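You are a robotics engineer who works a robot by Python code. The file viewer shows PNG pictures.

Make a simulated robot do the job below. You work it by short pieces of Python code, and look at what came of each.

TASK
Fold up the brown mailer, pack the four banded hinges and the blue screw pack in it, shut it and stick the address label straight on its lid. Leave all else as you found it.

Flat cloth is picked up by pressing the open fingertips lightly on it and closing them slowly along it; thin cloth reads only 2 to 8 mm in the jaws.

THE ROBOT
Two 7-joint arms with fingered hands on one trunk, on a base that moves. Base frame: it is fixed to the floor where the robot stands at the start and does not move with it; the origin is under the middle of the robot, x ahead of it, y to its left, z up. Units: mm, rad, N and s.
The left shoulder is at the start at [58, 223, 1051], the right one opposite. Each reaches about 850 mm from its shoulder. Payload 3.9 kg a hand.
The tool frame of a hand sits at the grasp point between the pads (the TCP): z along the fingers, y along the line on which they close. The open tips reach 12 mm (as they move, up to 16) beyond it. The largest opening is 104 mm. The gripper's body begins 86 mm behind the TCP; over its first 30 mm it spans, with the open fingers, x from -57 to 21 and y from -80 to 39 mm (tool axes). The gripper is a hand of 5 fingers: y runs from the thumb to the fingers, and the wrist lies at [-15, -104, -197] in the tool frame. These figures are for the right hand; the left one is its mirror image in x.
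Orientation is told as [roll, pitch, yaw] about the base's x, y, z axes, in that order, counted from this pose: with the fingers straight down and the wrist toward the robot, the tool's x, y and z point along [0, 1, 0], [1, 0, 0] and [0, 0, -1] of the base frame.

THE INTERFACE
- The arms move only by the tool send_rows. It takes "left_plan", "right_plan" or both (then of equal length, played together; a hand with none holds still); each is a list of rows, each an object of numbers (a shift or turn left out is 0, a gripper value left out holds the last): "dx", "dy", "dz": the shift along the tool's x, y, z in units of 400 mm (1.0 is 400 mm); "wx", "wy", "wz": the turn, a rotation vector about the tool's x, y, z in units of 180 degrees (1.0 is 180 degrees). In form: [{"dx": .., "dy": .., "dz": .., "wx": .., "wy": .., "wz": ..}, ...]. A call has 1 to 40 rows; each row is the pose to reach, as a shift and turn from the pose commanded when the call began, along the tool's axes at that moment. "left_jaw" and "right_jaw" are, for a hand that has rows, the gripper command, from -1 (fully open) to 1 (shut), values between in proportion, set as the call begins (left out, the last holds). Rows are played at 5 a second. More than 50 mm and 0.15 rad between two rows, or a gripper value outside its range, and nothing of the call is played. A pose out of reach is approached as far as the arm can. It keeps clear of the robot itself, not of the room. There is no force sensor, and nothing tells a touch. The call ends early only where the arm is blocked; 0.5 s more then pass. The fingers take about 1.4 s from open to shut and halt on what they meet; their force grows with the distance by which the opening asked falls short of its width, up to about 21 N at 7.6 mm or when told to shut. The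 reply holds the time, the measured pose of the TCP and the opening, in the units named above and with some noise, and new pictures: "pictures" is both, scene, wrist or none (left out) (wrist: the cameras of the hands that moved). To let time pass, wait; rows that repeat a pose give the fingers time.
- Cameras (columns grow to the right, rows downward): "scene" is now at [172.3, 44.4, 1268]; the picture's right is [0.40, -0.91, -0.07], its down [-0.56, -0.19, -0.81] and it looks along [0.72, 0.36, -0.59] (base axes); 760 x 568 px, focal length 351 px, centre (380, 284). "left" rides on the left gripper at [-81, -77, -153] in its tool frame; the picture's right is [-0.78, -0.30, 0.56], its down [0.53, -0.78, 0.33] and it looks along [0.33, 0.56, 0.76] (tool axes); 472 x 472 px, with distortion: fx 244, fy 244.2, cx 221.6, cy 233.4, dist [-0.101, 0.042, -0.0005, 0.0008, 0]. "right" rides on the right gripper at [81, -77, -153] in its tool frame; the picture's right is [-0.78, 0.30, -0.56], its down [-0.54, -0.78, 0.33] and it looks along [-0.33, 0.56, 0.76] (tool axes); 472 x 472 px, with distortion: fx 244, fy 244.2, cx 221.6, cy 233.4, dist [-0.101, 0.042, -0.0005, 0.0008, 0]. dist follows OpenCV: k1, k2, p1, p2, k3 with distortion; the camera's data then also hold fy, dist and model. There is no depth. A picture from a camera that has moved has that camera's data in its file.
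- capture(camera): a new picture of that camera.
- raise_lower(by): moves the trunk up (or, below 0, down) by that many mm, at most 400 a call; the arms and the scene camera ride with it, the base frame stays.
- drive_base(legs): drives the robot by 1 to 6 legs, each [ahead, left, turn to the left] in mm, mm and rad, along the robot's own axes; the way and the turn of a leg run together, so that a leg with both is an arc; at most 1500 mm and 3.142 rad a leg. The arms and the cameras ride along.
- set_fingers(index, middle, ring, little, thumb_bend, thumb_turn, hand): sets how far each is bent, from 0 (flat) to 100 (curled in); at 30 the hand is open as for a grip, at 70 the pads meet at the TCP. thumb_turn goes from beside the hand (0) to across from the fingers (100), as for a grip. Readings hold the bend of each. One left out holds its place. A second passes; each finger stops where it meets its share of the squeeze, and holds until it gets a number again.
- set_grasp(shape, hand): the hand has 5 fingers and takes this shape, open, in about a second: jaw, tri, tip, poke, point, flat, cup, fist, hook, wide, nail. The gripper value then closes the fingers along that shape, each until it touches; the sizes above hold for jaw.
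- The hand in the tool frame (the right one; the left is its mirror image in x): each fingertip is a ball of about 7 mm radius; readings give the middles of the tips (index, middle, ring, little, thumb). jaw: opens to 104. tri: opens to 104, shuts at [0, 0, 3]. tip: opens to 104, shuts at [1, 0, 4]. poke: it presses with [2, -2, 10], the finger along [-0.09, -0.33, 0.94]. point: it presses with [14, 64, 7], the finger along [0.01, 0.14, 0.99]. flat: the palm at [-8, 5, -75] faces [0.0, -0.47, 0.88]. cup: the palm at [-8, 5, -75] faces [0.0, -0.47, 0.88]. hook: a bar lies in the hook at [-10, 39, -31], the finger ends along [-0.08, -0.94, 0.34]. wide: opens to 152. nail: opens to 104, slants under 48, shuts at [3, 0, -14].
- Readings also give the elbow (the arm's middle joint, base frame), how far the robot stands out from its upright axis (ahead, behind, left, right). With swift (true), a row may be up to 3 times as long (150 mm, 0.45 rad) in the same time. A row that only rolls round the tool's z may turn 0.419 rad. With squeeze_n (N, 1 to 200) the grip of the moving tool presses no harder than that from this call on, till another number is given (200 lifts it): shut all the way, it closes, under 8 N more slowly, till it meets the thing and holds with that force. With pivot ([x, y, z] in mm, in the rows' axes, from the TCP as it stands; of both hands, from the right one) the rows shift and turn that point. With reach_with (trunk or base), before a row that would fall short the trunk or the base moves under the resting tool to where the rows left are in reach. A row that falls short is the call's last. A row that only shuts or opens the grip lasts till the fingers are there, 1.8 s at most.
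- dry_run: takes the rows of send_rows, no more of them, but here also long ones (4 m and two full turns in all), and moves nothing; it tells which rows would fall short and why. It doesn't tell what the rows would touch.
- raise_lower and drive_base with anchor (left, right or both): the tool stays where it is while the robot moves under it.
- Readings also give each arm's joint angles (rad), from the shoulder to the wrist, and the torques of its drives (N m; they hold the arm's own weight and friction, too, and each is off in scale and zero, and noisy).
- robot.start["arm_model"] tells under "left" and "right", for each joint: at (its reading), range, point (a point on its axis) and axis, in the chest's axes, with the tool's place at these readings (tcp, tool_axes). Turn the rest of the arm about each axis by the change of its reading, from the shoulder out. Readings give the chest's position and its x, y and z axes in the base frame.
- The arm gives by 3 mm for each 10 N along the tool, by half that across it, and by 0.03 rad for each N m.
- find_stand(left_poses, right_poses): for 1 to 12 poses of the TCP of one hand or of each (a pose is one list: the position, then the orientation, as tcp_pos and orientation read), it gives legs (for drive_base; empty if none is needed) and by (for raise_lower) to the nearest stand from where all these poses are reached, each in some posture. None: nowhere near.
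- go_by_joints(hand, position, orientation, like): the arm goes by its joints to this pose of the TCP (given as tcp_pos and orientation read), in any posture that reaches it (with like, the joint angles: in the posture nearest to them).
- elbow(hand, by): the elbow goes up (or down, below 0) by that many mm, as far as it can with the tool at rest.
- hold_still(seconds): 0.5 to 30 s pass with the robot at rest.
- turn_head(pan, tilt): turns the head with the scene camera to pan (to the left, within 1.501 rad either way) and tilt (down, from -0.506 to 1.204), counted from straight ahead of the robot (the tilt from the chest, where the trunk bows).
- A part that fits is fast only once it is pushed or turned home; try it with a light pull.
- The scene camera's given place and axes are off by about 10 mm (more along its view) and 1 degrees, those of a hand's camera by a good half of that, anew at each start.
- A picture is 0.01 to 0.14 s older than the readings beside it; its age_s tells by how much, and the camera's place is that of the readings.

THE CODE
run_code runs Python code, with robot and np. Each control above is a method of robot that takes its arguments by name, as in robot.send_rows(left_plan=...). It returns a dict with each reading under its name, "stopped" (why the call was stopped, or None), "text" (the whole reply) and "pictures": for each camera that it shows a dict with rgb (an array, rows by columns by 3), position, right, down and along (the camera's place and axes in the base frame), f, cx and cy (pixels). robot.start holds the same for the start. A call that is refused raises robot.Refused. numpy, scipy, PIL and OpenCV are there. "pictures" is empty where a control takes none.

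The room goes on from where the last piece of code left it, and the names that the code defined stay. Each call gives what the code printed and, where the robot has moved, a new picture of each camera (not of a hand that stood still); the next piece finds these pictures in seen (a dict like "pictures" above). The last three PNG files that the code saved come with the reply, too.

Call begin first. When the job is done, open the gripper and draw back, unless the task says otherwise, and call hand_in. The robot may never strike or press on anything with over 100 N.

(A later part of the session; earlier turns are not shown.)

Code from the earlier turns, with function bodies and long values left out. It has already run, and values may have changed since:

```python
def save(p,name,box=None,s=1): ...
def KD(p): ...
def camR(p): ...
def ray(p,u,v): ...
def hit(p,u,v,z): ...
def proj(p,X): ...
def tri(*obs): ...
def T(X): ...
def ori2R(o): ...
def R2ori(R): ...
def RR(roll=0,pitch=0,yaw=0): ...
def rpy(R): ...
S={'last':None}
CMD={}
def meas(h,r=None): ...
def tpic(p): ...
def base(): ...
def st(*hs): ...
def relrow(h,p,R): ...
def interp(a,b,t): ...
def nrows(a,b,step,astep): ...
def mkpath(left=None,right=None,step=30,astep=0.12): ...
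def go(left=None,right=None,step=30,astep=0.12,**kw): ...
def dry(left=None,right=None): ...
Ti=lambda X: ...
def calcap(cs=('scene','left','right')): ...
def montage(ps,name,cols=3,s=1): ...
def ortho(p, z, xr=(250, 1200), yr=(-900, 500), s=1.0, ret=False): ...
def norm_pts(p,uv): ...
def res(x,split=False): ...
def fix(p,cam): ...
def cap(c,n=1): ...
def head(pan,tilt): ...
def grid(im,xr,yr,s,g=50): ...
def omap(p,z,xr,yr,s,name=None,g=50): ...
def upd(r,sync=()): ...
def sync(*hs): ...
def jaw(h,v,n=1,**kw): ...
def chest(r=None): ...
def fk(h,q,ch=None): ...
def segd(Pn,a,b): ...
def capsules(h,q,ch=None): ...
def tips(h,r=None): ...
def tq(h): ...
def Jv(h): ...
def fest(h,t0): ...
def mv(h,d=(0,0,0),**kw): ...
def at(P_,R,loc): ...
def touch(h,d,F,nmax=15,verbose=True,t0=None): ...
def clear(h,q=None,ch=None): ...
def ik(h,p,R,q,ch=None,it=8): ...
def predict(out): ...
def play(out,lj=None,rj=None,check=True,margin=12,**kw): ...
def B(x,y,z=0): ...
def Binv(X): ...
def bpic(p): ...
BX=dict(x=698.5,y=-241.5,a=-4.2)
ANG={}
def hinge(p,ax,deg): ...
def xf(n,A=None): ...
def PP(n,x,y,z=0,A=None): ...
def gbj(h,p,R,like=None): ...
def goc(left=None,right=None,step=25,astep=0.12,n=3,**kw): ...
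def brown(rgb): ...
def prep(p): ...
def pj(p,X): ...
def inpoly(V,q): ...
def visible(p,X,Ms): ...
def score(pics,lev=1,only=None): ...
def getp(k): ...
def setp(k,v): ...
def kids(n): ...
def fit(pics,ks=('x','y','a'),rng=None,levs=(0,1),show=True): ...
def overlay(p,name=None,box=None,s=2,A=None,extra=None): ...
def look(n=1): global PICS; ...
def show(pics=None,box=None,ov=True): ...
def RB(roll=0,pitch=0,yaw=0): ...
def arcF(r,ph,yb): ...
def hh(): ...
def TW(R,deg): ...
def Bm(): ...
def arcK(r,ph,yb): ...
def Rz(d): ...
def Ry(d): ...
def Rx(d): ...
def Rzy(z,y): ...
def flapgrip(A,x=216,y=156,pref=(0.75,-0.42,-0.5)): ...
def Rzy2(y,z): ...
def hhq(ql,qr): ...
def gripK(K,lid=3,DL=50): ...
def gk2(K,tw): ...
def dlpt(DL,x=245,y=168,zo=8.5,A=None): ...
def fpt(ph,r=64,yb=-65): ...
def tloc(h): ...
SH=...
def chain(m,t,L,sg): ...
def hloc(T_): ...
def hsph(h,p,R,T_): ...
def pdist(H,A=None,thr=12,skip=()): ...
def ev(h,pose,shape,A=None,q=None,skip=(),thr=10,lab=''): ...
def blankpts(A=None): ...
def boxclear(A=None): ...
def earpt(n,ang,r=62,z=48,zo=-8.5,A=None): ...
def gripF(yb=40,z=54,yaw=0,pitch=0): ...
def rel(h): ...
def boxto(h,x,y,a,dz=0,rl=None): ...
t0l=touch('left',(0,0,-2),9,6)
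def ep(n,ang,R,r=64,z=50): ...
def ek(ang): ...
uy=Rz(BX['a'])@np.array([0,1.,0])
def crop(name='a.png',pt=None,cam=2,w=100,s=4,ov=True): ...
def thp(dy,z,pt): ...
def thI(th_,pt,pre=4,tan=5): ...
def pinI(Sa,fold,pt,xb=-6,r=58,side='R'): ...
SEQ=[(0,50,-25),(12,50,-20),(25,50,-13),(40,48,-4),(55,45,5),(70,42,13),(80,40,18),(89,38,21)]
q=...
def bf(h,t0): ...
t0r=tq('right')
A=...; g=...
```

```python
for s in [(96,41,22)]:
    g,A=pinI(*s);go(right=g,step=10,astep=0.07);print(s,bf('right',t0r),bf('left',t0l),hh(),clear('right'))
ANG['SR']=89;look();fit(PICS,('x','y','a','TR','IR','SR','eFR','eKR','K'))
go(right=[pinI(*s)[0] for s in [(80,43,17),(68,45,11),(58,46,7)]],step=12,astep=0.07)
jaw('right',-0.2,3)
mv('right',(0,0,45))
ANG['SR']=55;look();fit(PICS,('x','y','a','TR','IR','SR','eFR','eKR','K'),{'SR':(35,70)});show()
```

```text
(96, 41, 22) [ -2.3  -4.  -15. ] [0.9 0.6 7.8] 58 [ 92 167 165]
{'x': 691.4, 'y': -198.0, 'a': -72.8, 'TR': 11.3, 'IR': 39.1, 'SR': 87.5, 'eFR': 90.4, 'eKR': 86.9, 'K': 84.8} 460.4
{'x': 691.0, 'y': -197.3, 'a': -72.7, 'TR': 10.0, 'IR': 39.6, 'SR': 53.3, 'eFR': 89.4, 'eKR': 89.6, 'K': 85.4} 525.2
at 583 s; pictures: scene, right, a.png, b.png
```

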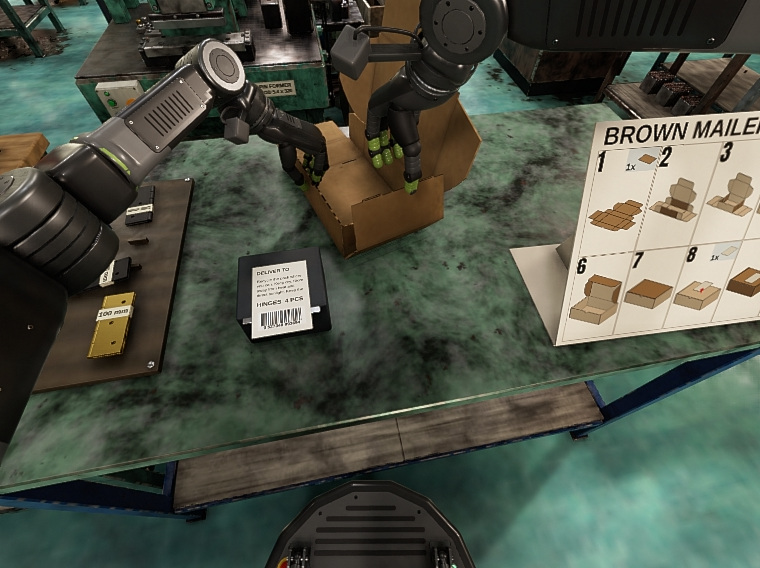

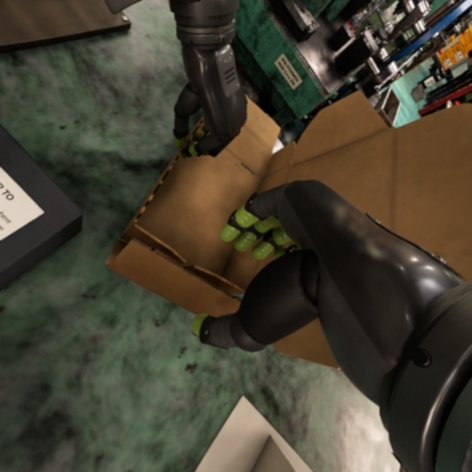

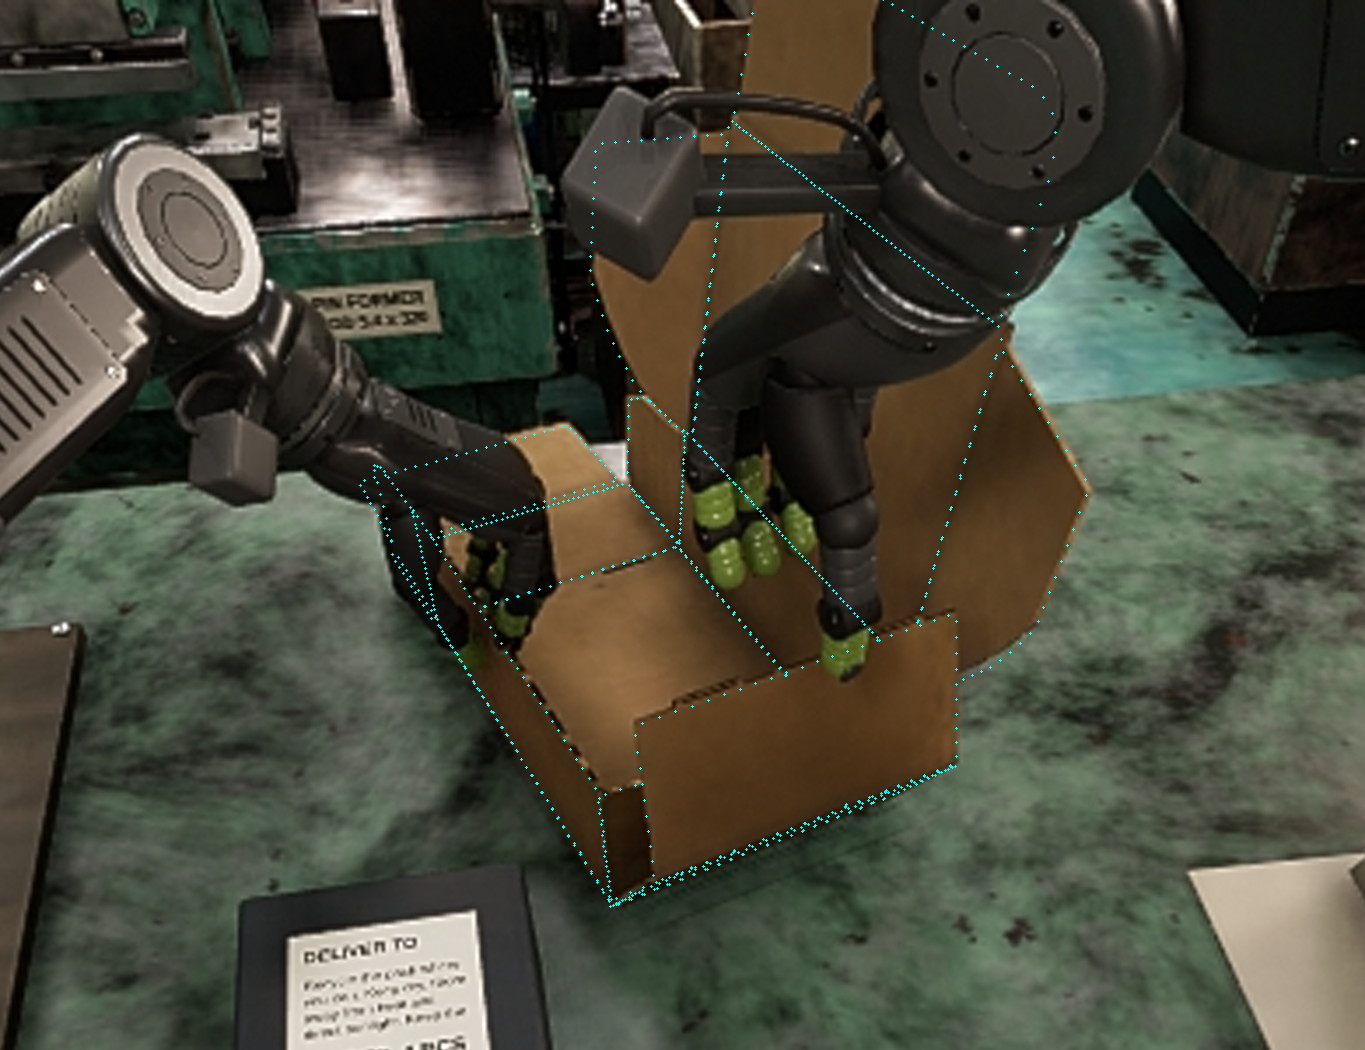

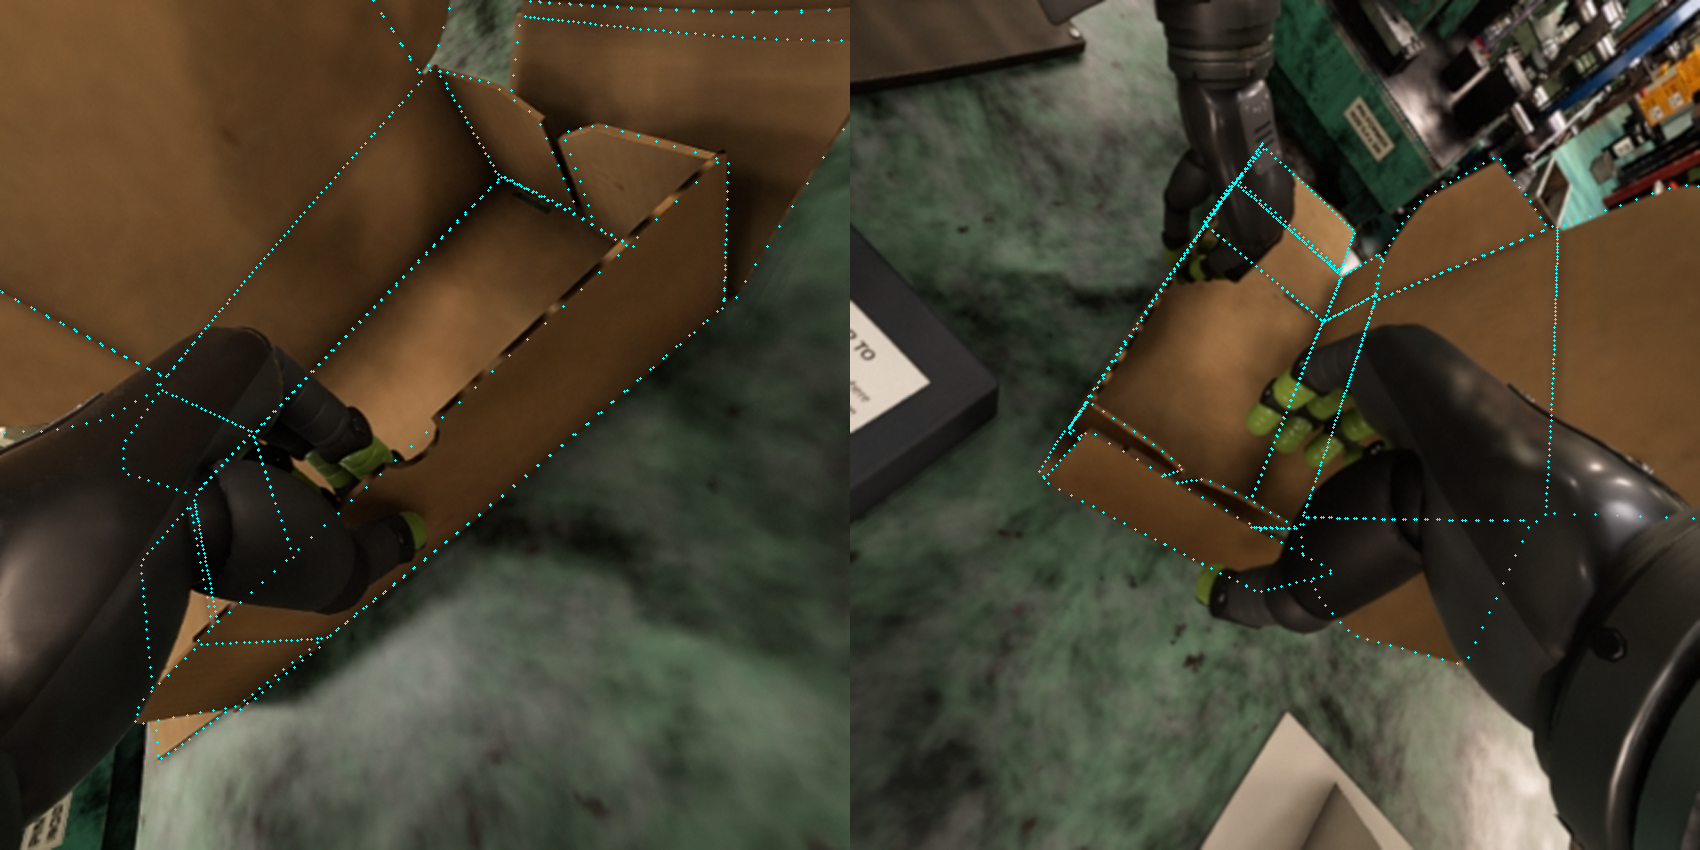

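```python
def jtips(g):
    t=(g+1)/2;return SH['open']*(1-t)+SH['shut']*t
def roll(Sa,fold,rho,side='R',r=50,xb=-10,pt=None,d=None,fo=7.5,to=8.):
    sg=-1 if side=='R' else 1
    T_=float(np.interp(fold,[0,50,180],[0,11,82]));A=dict(ANG,**{'S'+side:Sa,'T'+side:T_,'I'+side:fold-T_})
    f=Binv(PP('I'+side,xb,sg*(209.5+r),-fo,A));t=Binv(PP('S'+side,xb,sg*(125+rho),-to,A))
    dy=(f[1]-t[1])*-sg;dz=f[2]-t[2]
    if pt is None: pt=-np.degrees(np.arctan2(dz,dy));d=np.hypot(dy,dz)
    g=1-(d-15)/52;R=RB(0,pt,-90*sg)
    return at(B(*f),R,[0,d/2-0.5,3.5]),g,A,pt,d
RS=[(42,50,0,dict(pt=-45,d=72)),(55,52,0,dict(pt=-45,d=72)),(72,55,0,dict(pt=-45,d=72)),(89,58,66,{}),(89,72,64,{}),(89,90,61,{}),(89,108,56,{}),(89,124,50,{}),(89,138,44,{}),(89,150,39,{}),(89,162,35,{}),(89,172,33,{}),(89,180,33,{})]
q=None
for s in RS:
    g,gv,A,pt,d=roll(*s[:3],**s[3]);q=ev('right',g,jtips(gv),A,q,lab='%s pt%.0f d%.0f g%.2f'%(s[:2],pt,d,gv),skip=(10,11,12,14),thr=5);print('   hh',hhq(S['last']['left_joint angles'],q))
```

```text
(42, 50) pt-45 d72 g-0.10 right [ 478. -253.  884.] e0.000 [ 1.7  0.9 -2.   2.3 -0.4 -1.   1.9] [ 93 115  91] {'IR': (-1, 1)}
   hh 236
(55, 52) pt-45 d72 g-0.10 right [ 504. -245.  897.] e0.000 [ 1.7  0.8 -2.   2.3 -0.3 -1.   1.9] [ 86 101 104] {'IR': (0, 1)}
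   hh 212
(72, 55) pt-45 d72 g-0.10 right [ 542. -233.  902.] e0.000 [ 1.7  0.7 -2.   2.1 -0.3 -0.9  1.9] [ 68  85 109] {'IR': (2, 1)}
   hh 183
(89, 58) pt-48 d70 g-0.06 right [ 580. -221.  894.] e0.000 [ 1.7  0.6 -1.9  2.  -0.4 -0.9  1.9] [43 65 93] {'IR': (4, 1)}
   hh 153
(89, 72) pt-38 d70 g-0.06 right [ 584. -220.  888.] e0.000 [ 1.8  0.6 -2.   1.9 -0.1 -0.8  1.8] [ 50  76 113] {'IR': (4, 1)}
   hh 140
(89, 90) pt-27 d68 g-0.02 right [ 588. -219.  879.] e0.000 [ 1.9  0.5 -2.1  1.9  0.3 -0.7  1.7] [ 57  89 114] {'SR': (4, 4), 'IR': (4, 1)}
   hh 124
(89, 108) pt-18 d65 g0.04 right [ 589. -219.  869.] e0.001 [ 2.   0.4 -2.2  1.8  0.6 -0.6  1.6] [ 65  95 109] {'SR': (3, 4), 'IR': (5, 1)}
   hh 111
(89, 124) pt-11 d59 g0.15 right [ 588. -219.  859.] e0.000 [ 2.1  0.3 -2.3  1.7  0.9 -0.5  1.5] [ 72  96 101] {'SR': (3, 4), 'IR': (5, 1)}
   hh 103
(89, 138) pt-7 d52 g0.28 right [ 585. -220.  850.] e0.000 [ 2.2  0.3 -2.3  1.7  1.1 -0.5  1.4] [77 94 93] {'eFR': (5, 4), 'SR': (2, 4), 'IR': (5, 1)}
   hh 99
(89, 150) pt-4 d45 g0.42 right [ 582. -221.  843.] e0.000 [ 2.2  0.2 -2.4  1.6  1.2 -0.4  1.3] [80 91 87] {'eFR': (4, 4), 'SR': (2, 4), 'IR': (5, 1)}
   hh 99
(89, 162) pt-1 d36 g0.59 right [ 578. -222.  838.] e0.000 [ 2.2  0.2 -2.4  1.6  1.3 -0.4  1.2] [84 90 82] {'eFR': (4, 4), 'SR': (2, 4), 'IR': (5, 0)}
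   hh 99
(89, 172) pt2 d28 g0.74 right [ 575. -223.  835.] e0.000 [ 2.2  0.2 -2.4  1.6  1.5 -0.4  1. ] [86 91 79] {'eFR': (3, 4), 'SR': (1, 4), 'IR': (5, 0)}
   hh 98
(89, 180) pt9 d22 g0.87 right [ 572. -224.  834.] e0.001 [ 2.2  0.2 -2.4  1.5  1.8 -0.6  0.7] [85 95 78] {'eFR': (2, 4), 'SR': (0, 4), 'TR': (0, 4), 'IR': (5, 13)}
   hh 92
at 583 s; pictures: none, as the robot has not moved
```

```python
g,gv,A,pt,d=roll(*RS[0][:3],**RS[0][3])
path=[(CMD['right'][0]-uy*70+np.array([0,0,10]),RB(0,-10,90)),(g[0]-uy*15+np.array([0,0,30]),RB(0,-35,90)),g]
q=None
for w in mkpath(right=path,step=40,astep=.2)['right']: q=ev('right',w,jtips(gv),q=q)
goc(right=path,rj=gv,n=4,squeeze_n=200)
print(tloc('right').round(1),jtips(gv).round(1))
t0r=tq('right')
def dostep(h,s,side='R',**kw):
    g,gv,A,pt,d=roll(*s[:3],side=side,**s[3]);last=S.get('gv'+h,9)
    k={('rj' if h=='right' else 'lj'):gv} if abs(gv-last)>0.06 else {}
    if k: S['gv'+h]=gv
    go(**{h:g},step=7,astep=0.06,**k,**kw);ANG.update({k_+side:A[k_+side] for k_ in 'STI'})
    print(s[:2],'R',bf('right',t0r),'L',bf('left',t0l),'w',S['last'][h+'_width'],hh(),clear(h),Binv(tips(h)[1]).round(),Binv(tips(h)[4]).round())
S['gvright']=gv
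for s in RS[1:6]: dostep('right',s)
look();fit(PICS,('x','y','a','TR','IR','SR','K'));show()
```

```text
right [ 509. -248.  981.] e0.001 [ 2.4  0.5 -2.1  1.9  1.6 -0.8  0.9] [127 193 225] {}
 right [ 475. -258.  986.] e0.001 [ 2.5  0.6 -2.2  2.1  1.3 -0.7  1.2] [123 205 229] {}
 right [ 471. -258.  962.] e0.000 [ 2.4  0.7 -2.2  2.3  0.8 -0.8  1.5] [118 187 202] {}
 right [ 467. -258.  938.] e0.000 [ 2.2  0.8 -2.1  2.4  0.4 -0.9  1.7] [114 170 173] {}
 right [ 463. -257.  914.] e0.000 [ 2.   0.8 -2.1  2.4  0.  -1.   1.8] [108 147 143] {}
 right [ 478. -253.  884.] e0.000 [ 1.7  0.8 -2.1  2.3 -0.4 -1.   1.9] [ 93 115  91] {}
[[  6.9  36.9   3.8]
 [-10.9  35.8   3. ]
 [-28.   37.1   0.3]
 [-42.   37.4 -13.1]
 [ -0.1 -36.    3.4]] [[  6.   35.5   3.5]
 [-11.   35.5   4. ]
 [-27.5  36.5   0. ]
 [-42.5  35.8 -15.8]
 [  0.  -36.5   2.5]]
(55, 52) R [ 0.3 -4.4  0.8] L [0.6 0.7 8.1] w 57.1 214 [ 86 102 104] [   3. -164.  121.] [  -8. -214.   70.]
(72, 55) R [-0.  -4.9  0.3] L [0.2 0.8 8.2] w 56.8 183 [ 68  85 110] [  -0. -126.  126.] [ -11. -177.   75.]
(89, 58) R [-0.  -6.5  0.4] L [0.1 0.4 8.5] w 56.2 156 [44 66 93] [  2. -84. 117.] [ -10. -134.   65.]
(89, 72) R [ 0.  -6.9  1.7] L [-0.8  0.1  8.5] w 56.1 141 [ 53  78 115] [  0. -78. 107.] [ -11. -135.   64.]
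(89, 90) R [-0.3 -6.5  2.2] L [0.5 0.3 7.5] w 54.7 126 [ 61  89 116] [  0. -74.  92.] [ -12. -135.   61.]
{'x': 691.7, 'y': -198.1, 'a': -72.8, 'TR': 40.7, 'IR': 53.6, 'SR': 85.8, 'K': 85.4} 450.2
at 594 s; pictures: scene, right, a.png, b.png
```

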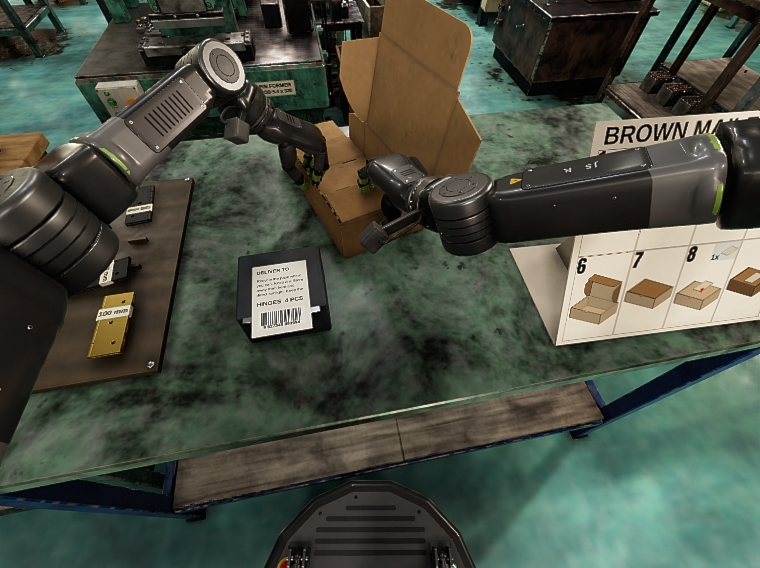

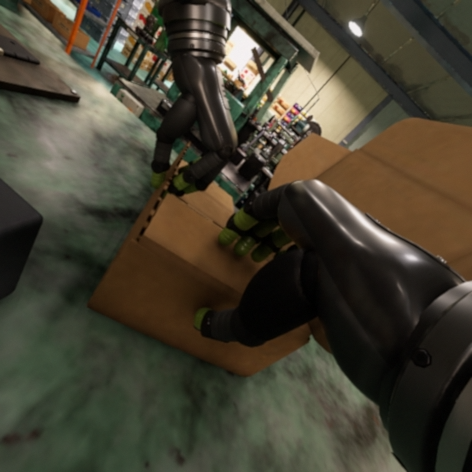

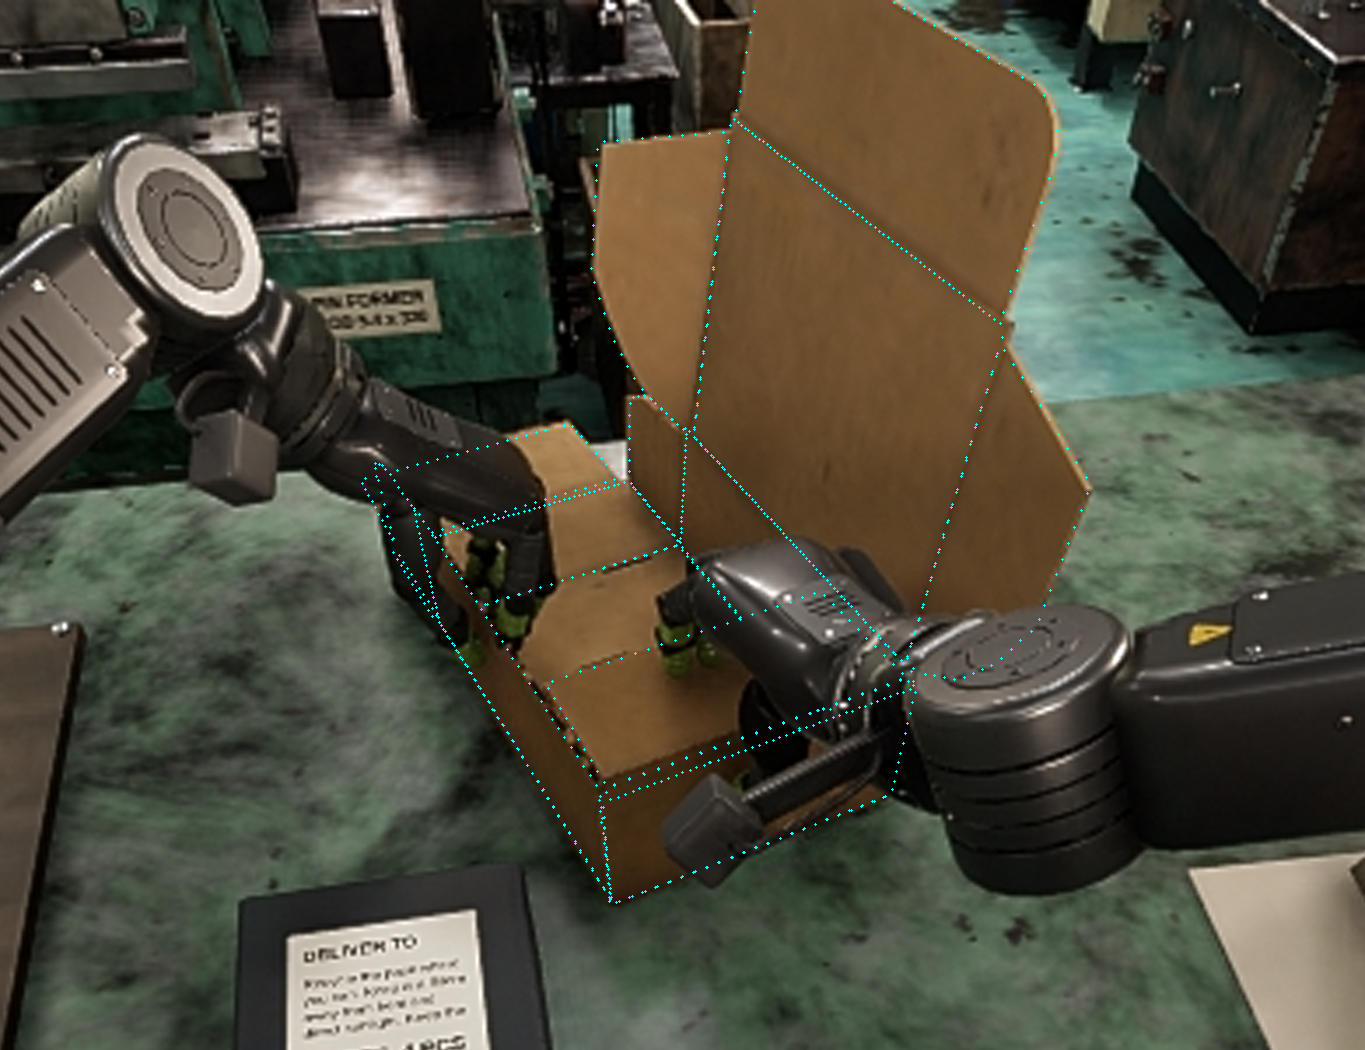

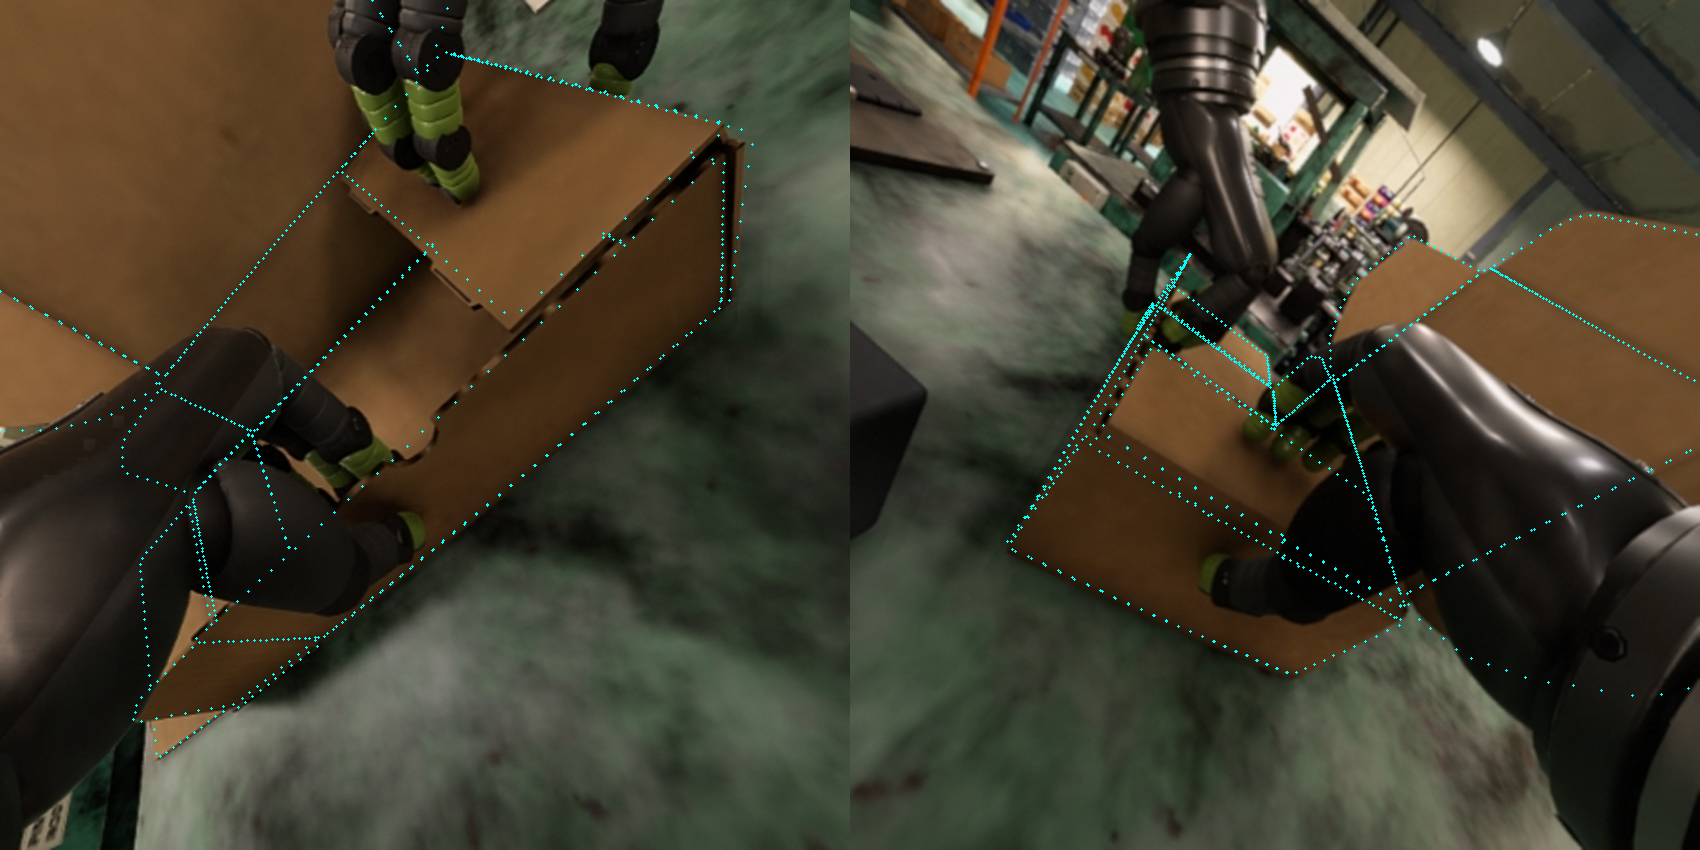

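```python
for s in RS[6:9]: dostep('right',s)
look();fit(PICS,('x','y','a','TR','IR','SR','K'));show(ov=False)
```

```text
(89, 108) R [-0.4 -2.7 -1.8] L [0.2 0.2 7. ] w 49.7 112 [ 68  97 111] [ -2. -73.  76.] [ -12. -137.   57.]
(89, 124) R [-0.7 -5.8 -1.6] L [-0.5  0.4  7.6] w 42.4 104 [ 71  99 103] [  1. -77.  65.] [ -11. -132.   55.]
(89, 138) R [-0.5 -6.8 -1.2] L [-0.7  1.1  7.6] w 35.8 101 [70 97 96] [  1. -85.  51.] [ -10. -132.   47.]
{'x': 693.2, 'y': -196.2, 'a': -72.6, 'TR': 52.0, 'IR': 89.9, 'SR': 85.6, 'K': 84.8} 456.4
at 597 s; pictures: scene, right, a.png, b.png
```

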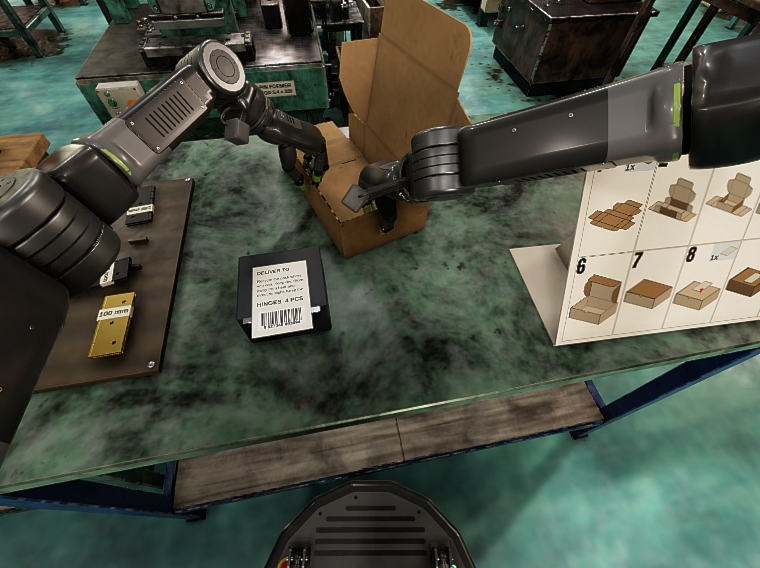

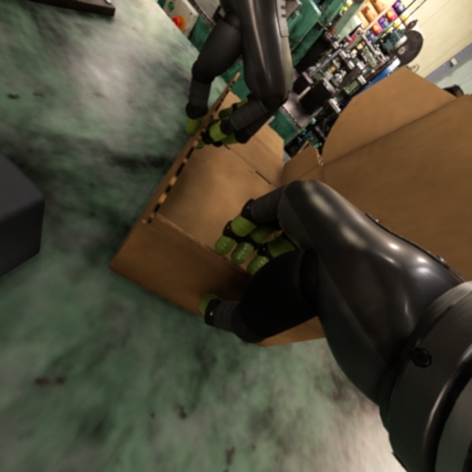

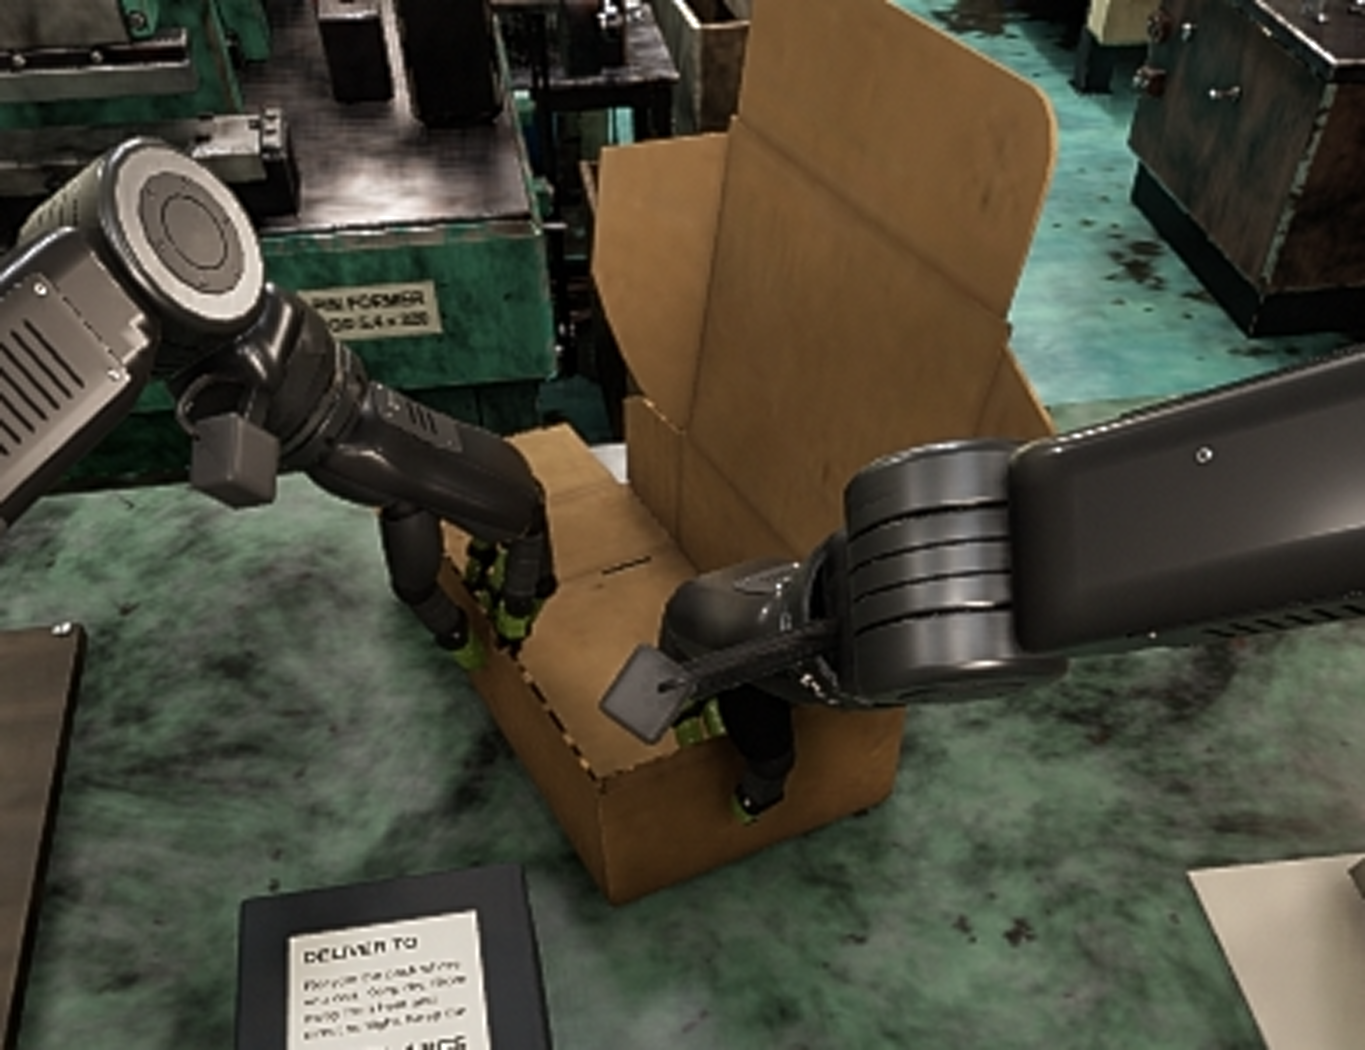

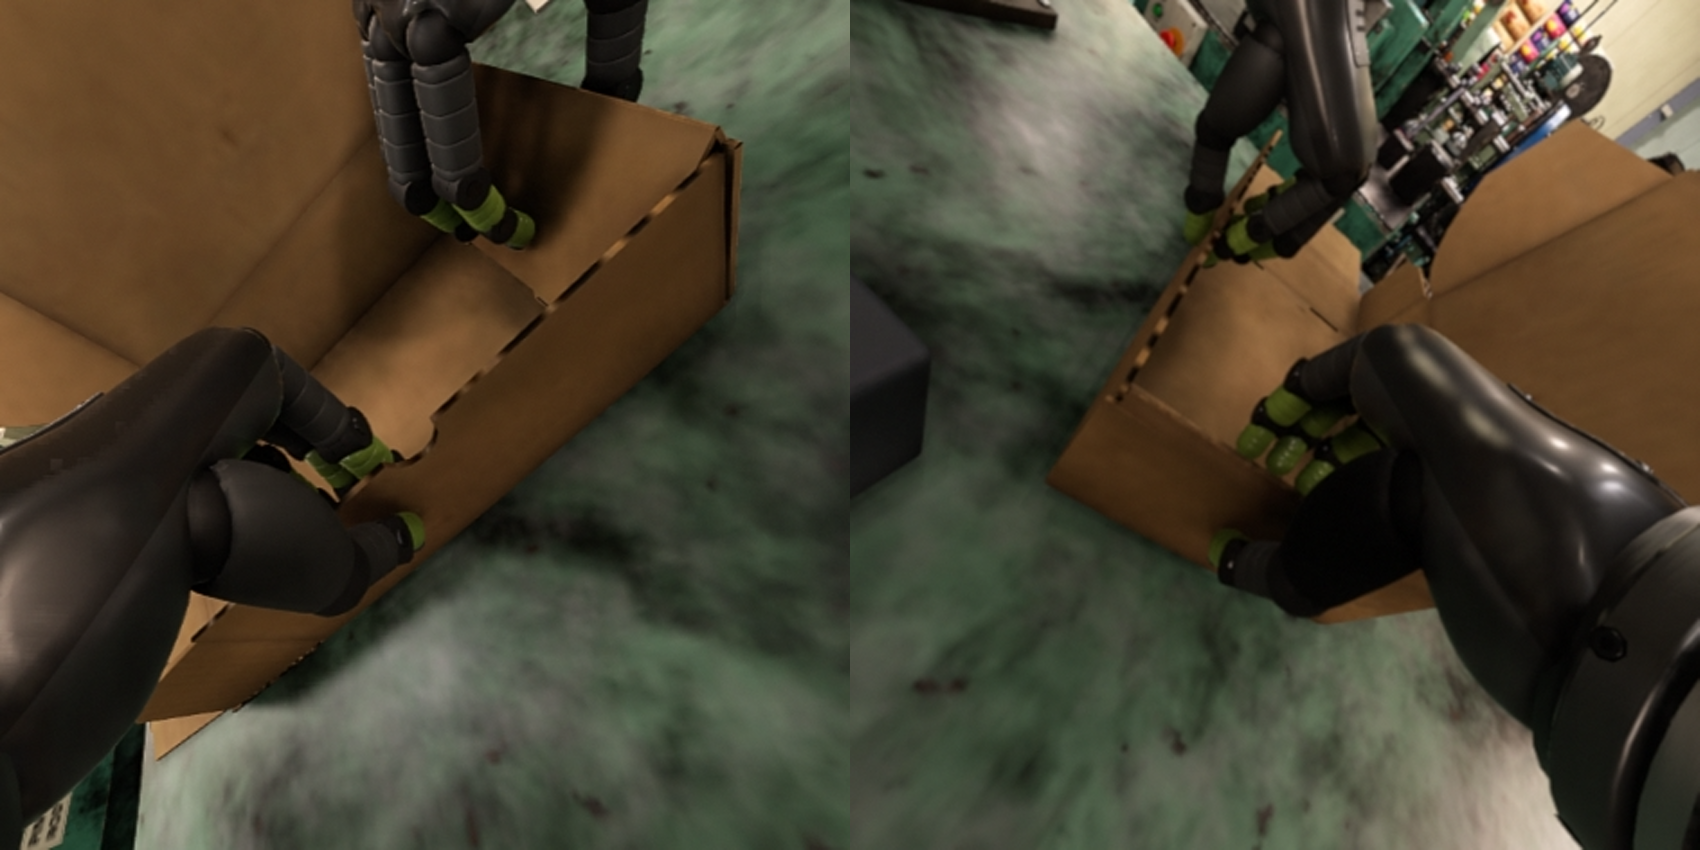

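```python
for s in [(89,150,40,{}),(89,161,36,dict(r=49)),(89,171,36,dict(r=47))]: dostep('right',s)
look();fit(PICS,('x','y','a','TR','IR','SR','K'));im1=crop(None,B(0,-115,30),1,80,5,False)
g=(B(-10,-122,36),RB(0,0,90))
go(right=g,rj=1,step=4,astep=0.04);print(jaw('right',1,4),bf('right',t0r),bf('left',t0l),Binv(tips('right')[1]).round(),Binv(tips('right')[4]).round())
look();im2=crop(None,B(0,-115,30),1,80,5,False);ANG.update(SR=90,TR=88,IR=92);fit(PICS,('x','y','a','K'));show(ov=False);montage([im1,im2],'c.png',2)
```

```text
(89, 150) R [ 0.5 -9.  -3.3] L [-0.2  5.1  7.5] w 28.4 98 [67 95 90] [  3. -93.  43.] [  -9. -131.   42.]
(89, 161) R [ 1.5 -7.  -5. ] L [0.2 5.8 7.2] w 25.4 101 [65 90 84] [  -0. -100.   40.] [ -10. -130.   39.]
(89, 171) R [ 1.1 -3.  -5. ] L [-0.4  3.7  7.2] w 20.6 98 [65 94 83] [   1. -103.   37.] [ -10. -131.   41.]
{'x': 694.1, 'y': -195.8, 'a': -72.3, 'TR': 77.5, 'IR': 93.5, 'SR': 89.2, 'K': 85.0} 426.8
20.5 [ 0.2 -3.8  0.7] [-0.2  4.7  8.1] [   1. -104.   37.] [ -10. -130.   39.]
{'x': 693.6, 'y': -196.1, 'a': -72.2, 'K': 85.1} 415.5
at 602 s; pictures: scene, right, a.png, b.png, c.png
```

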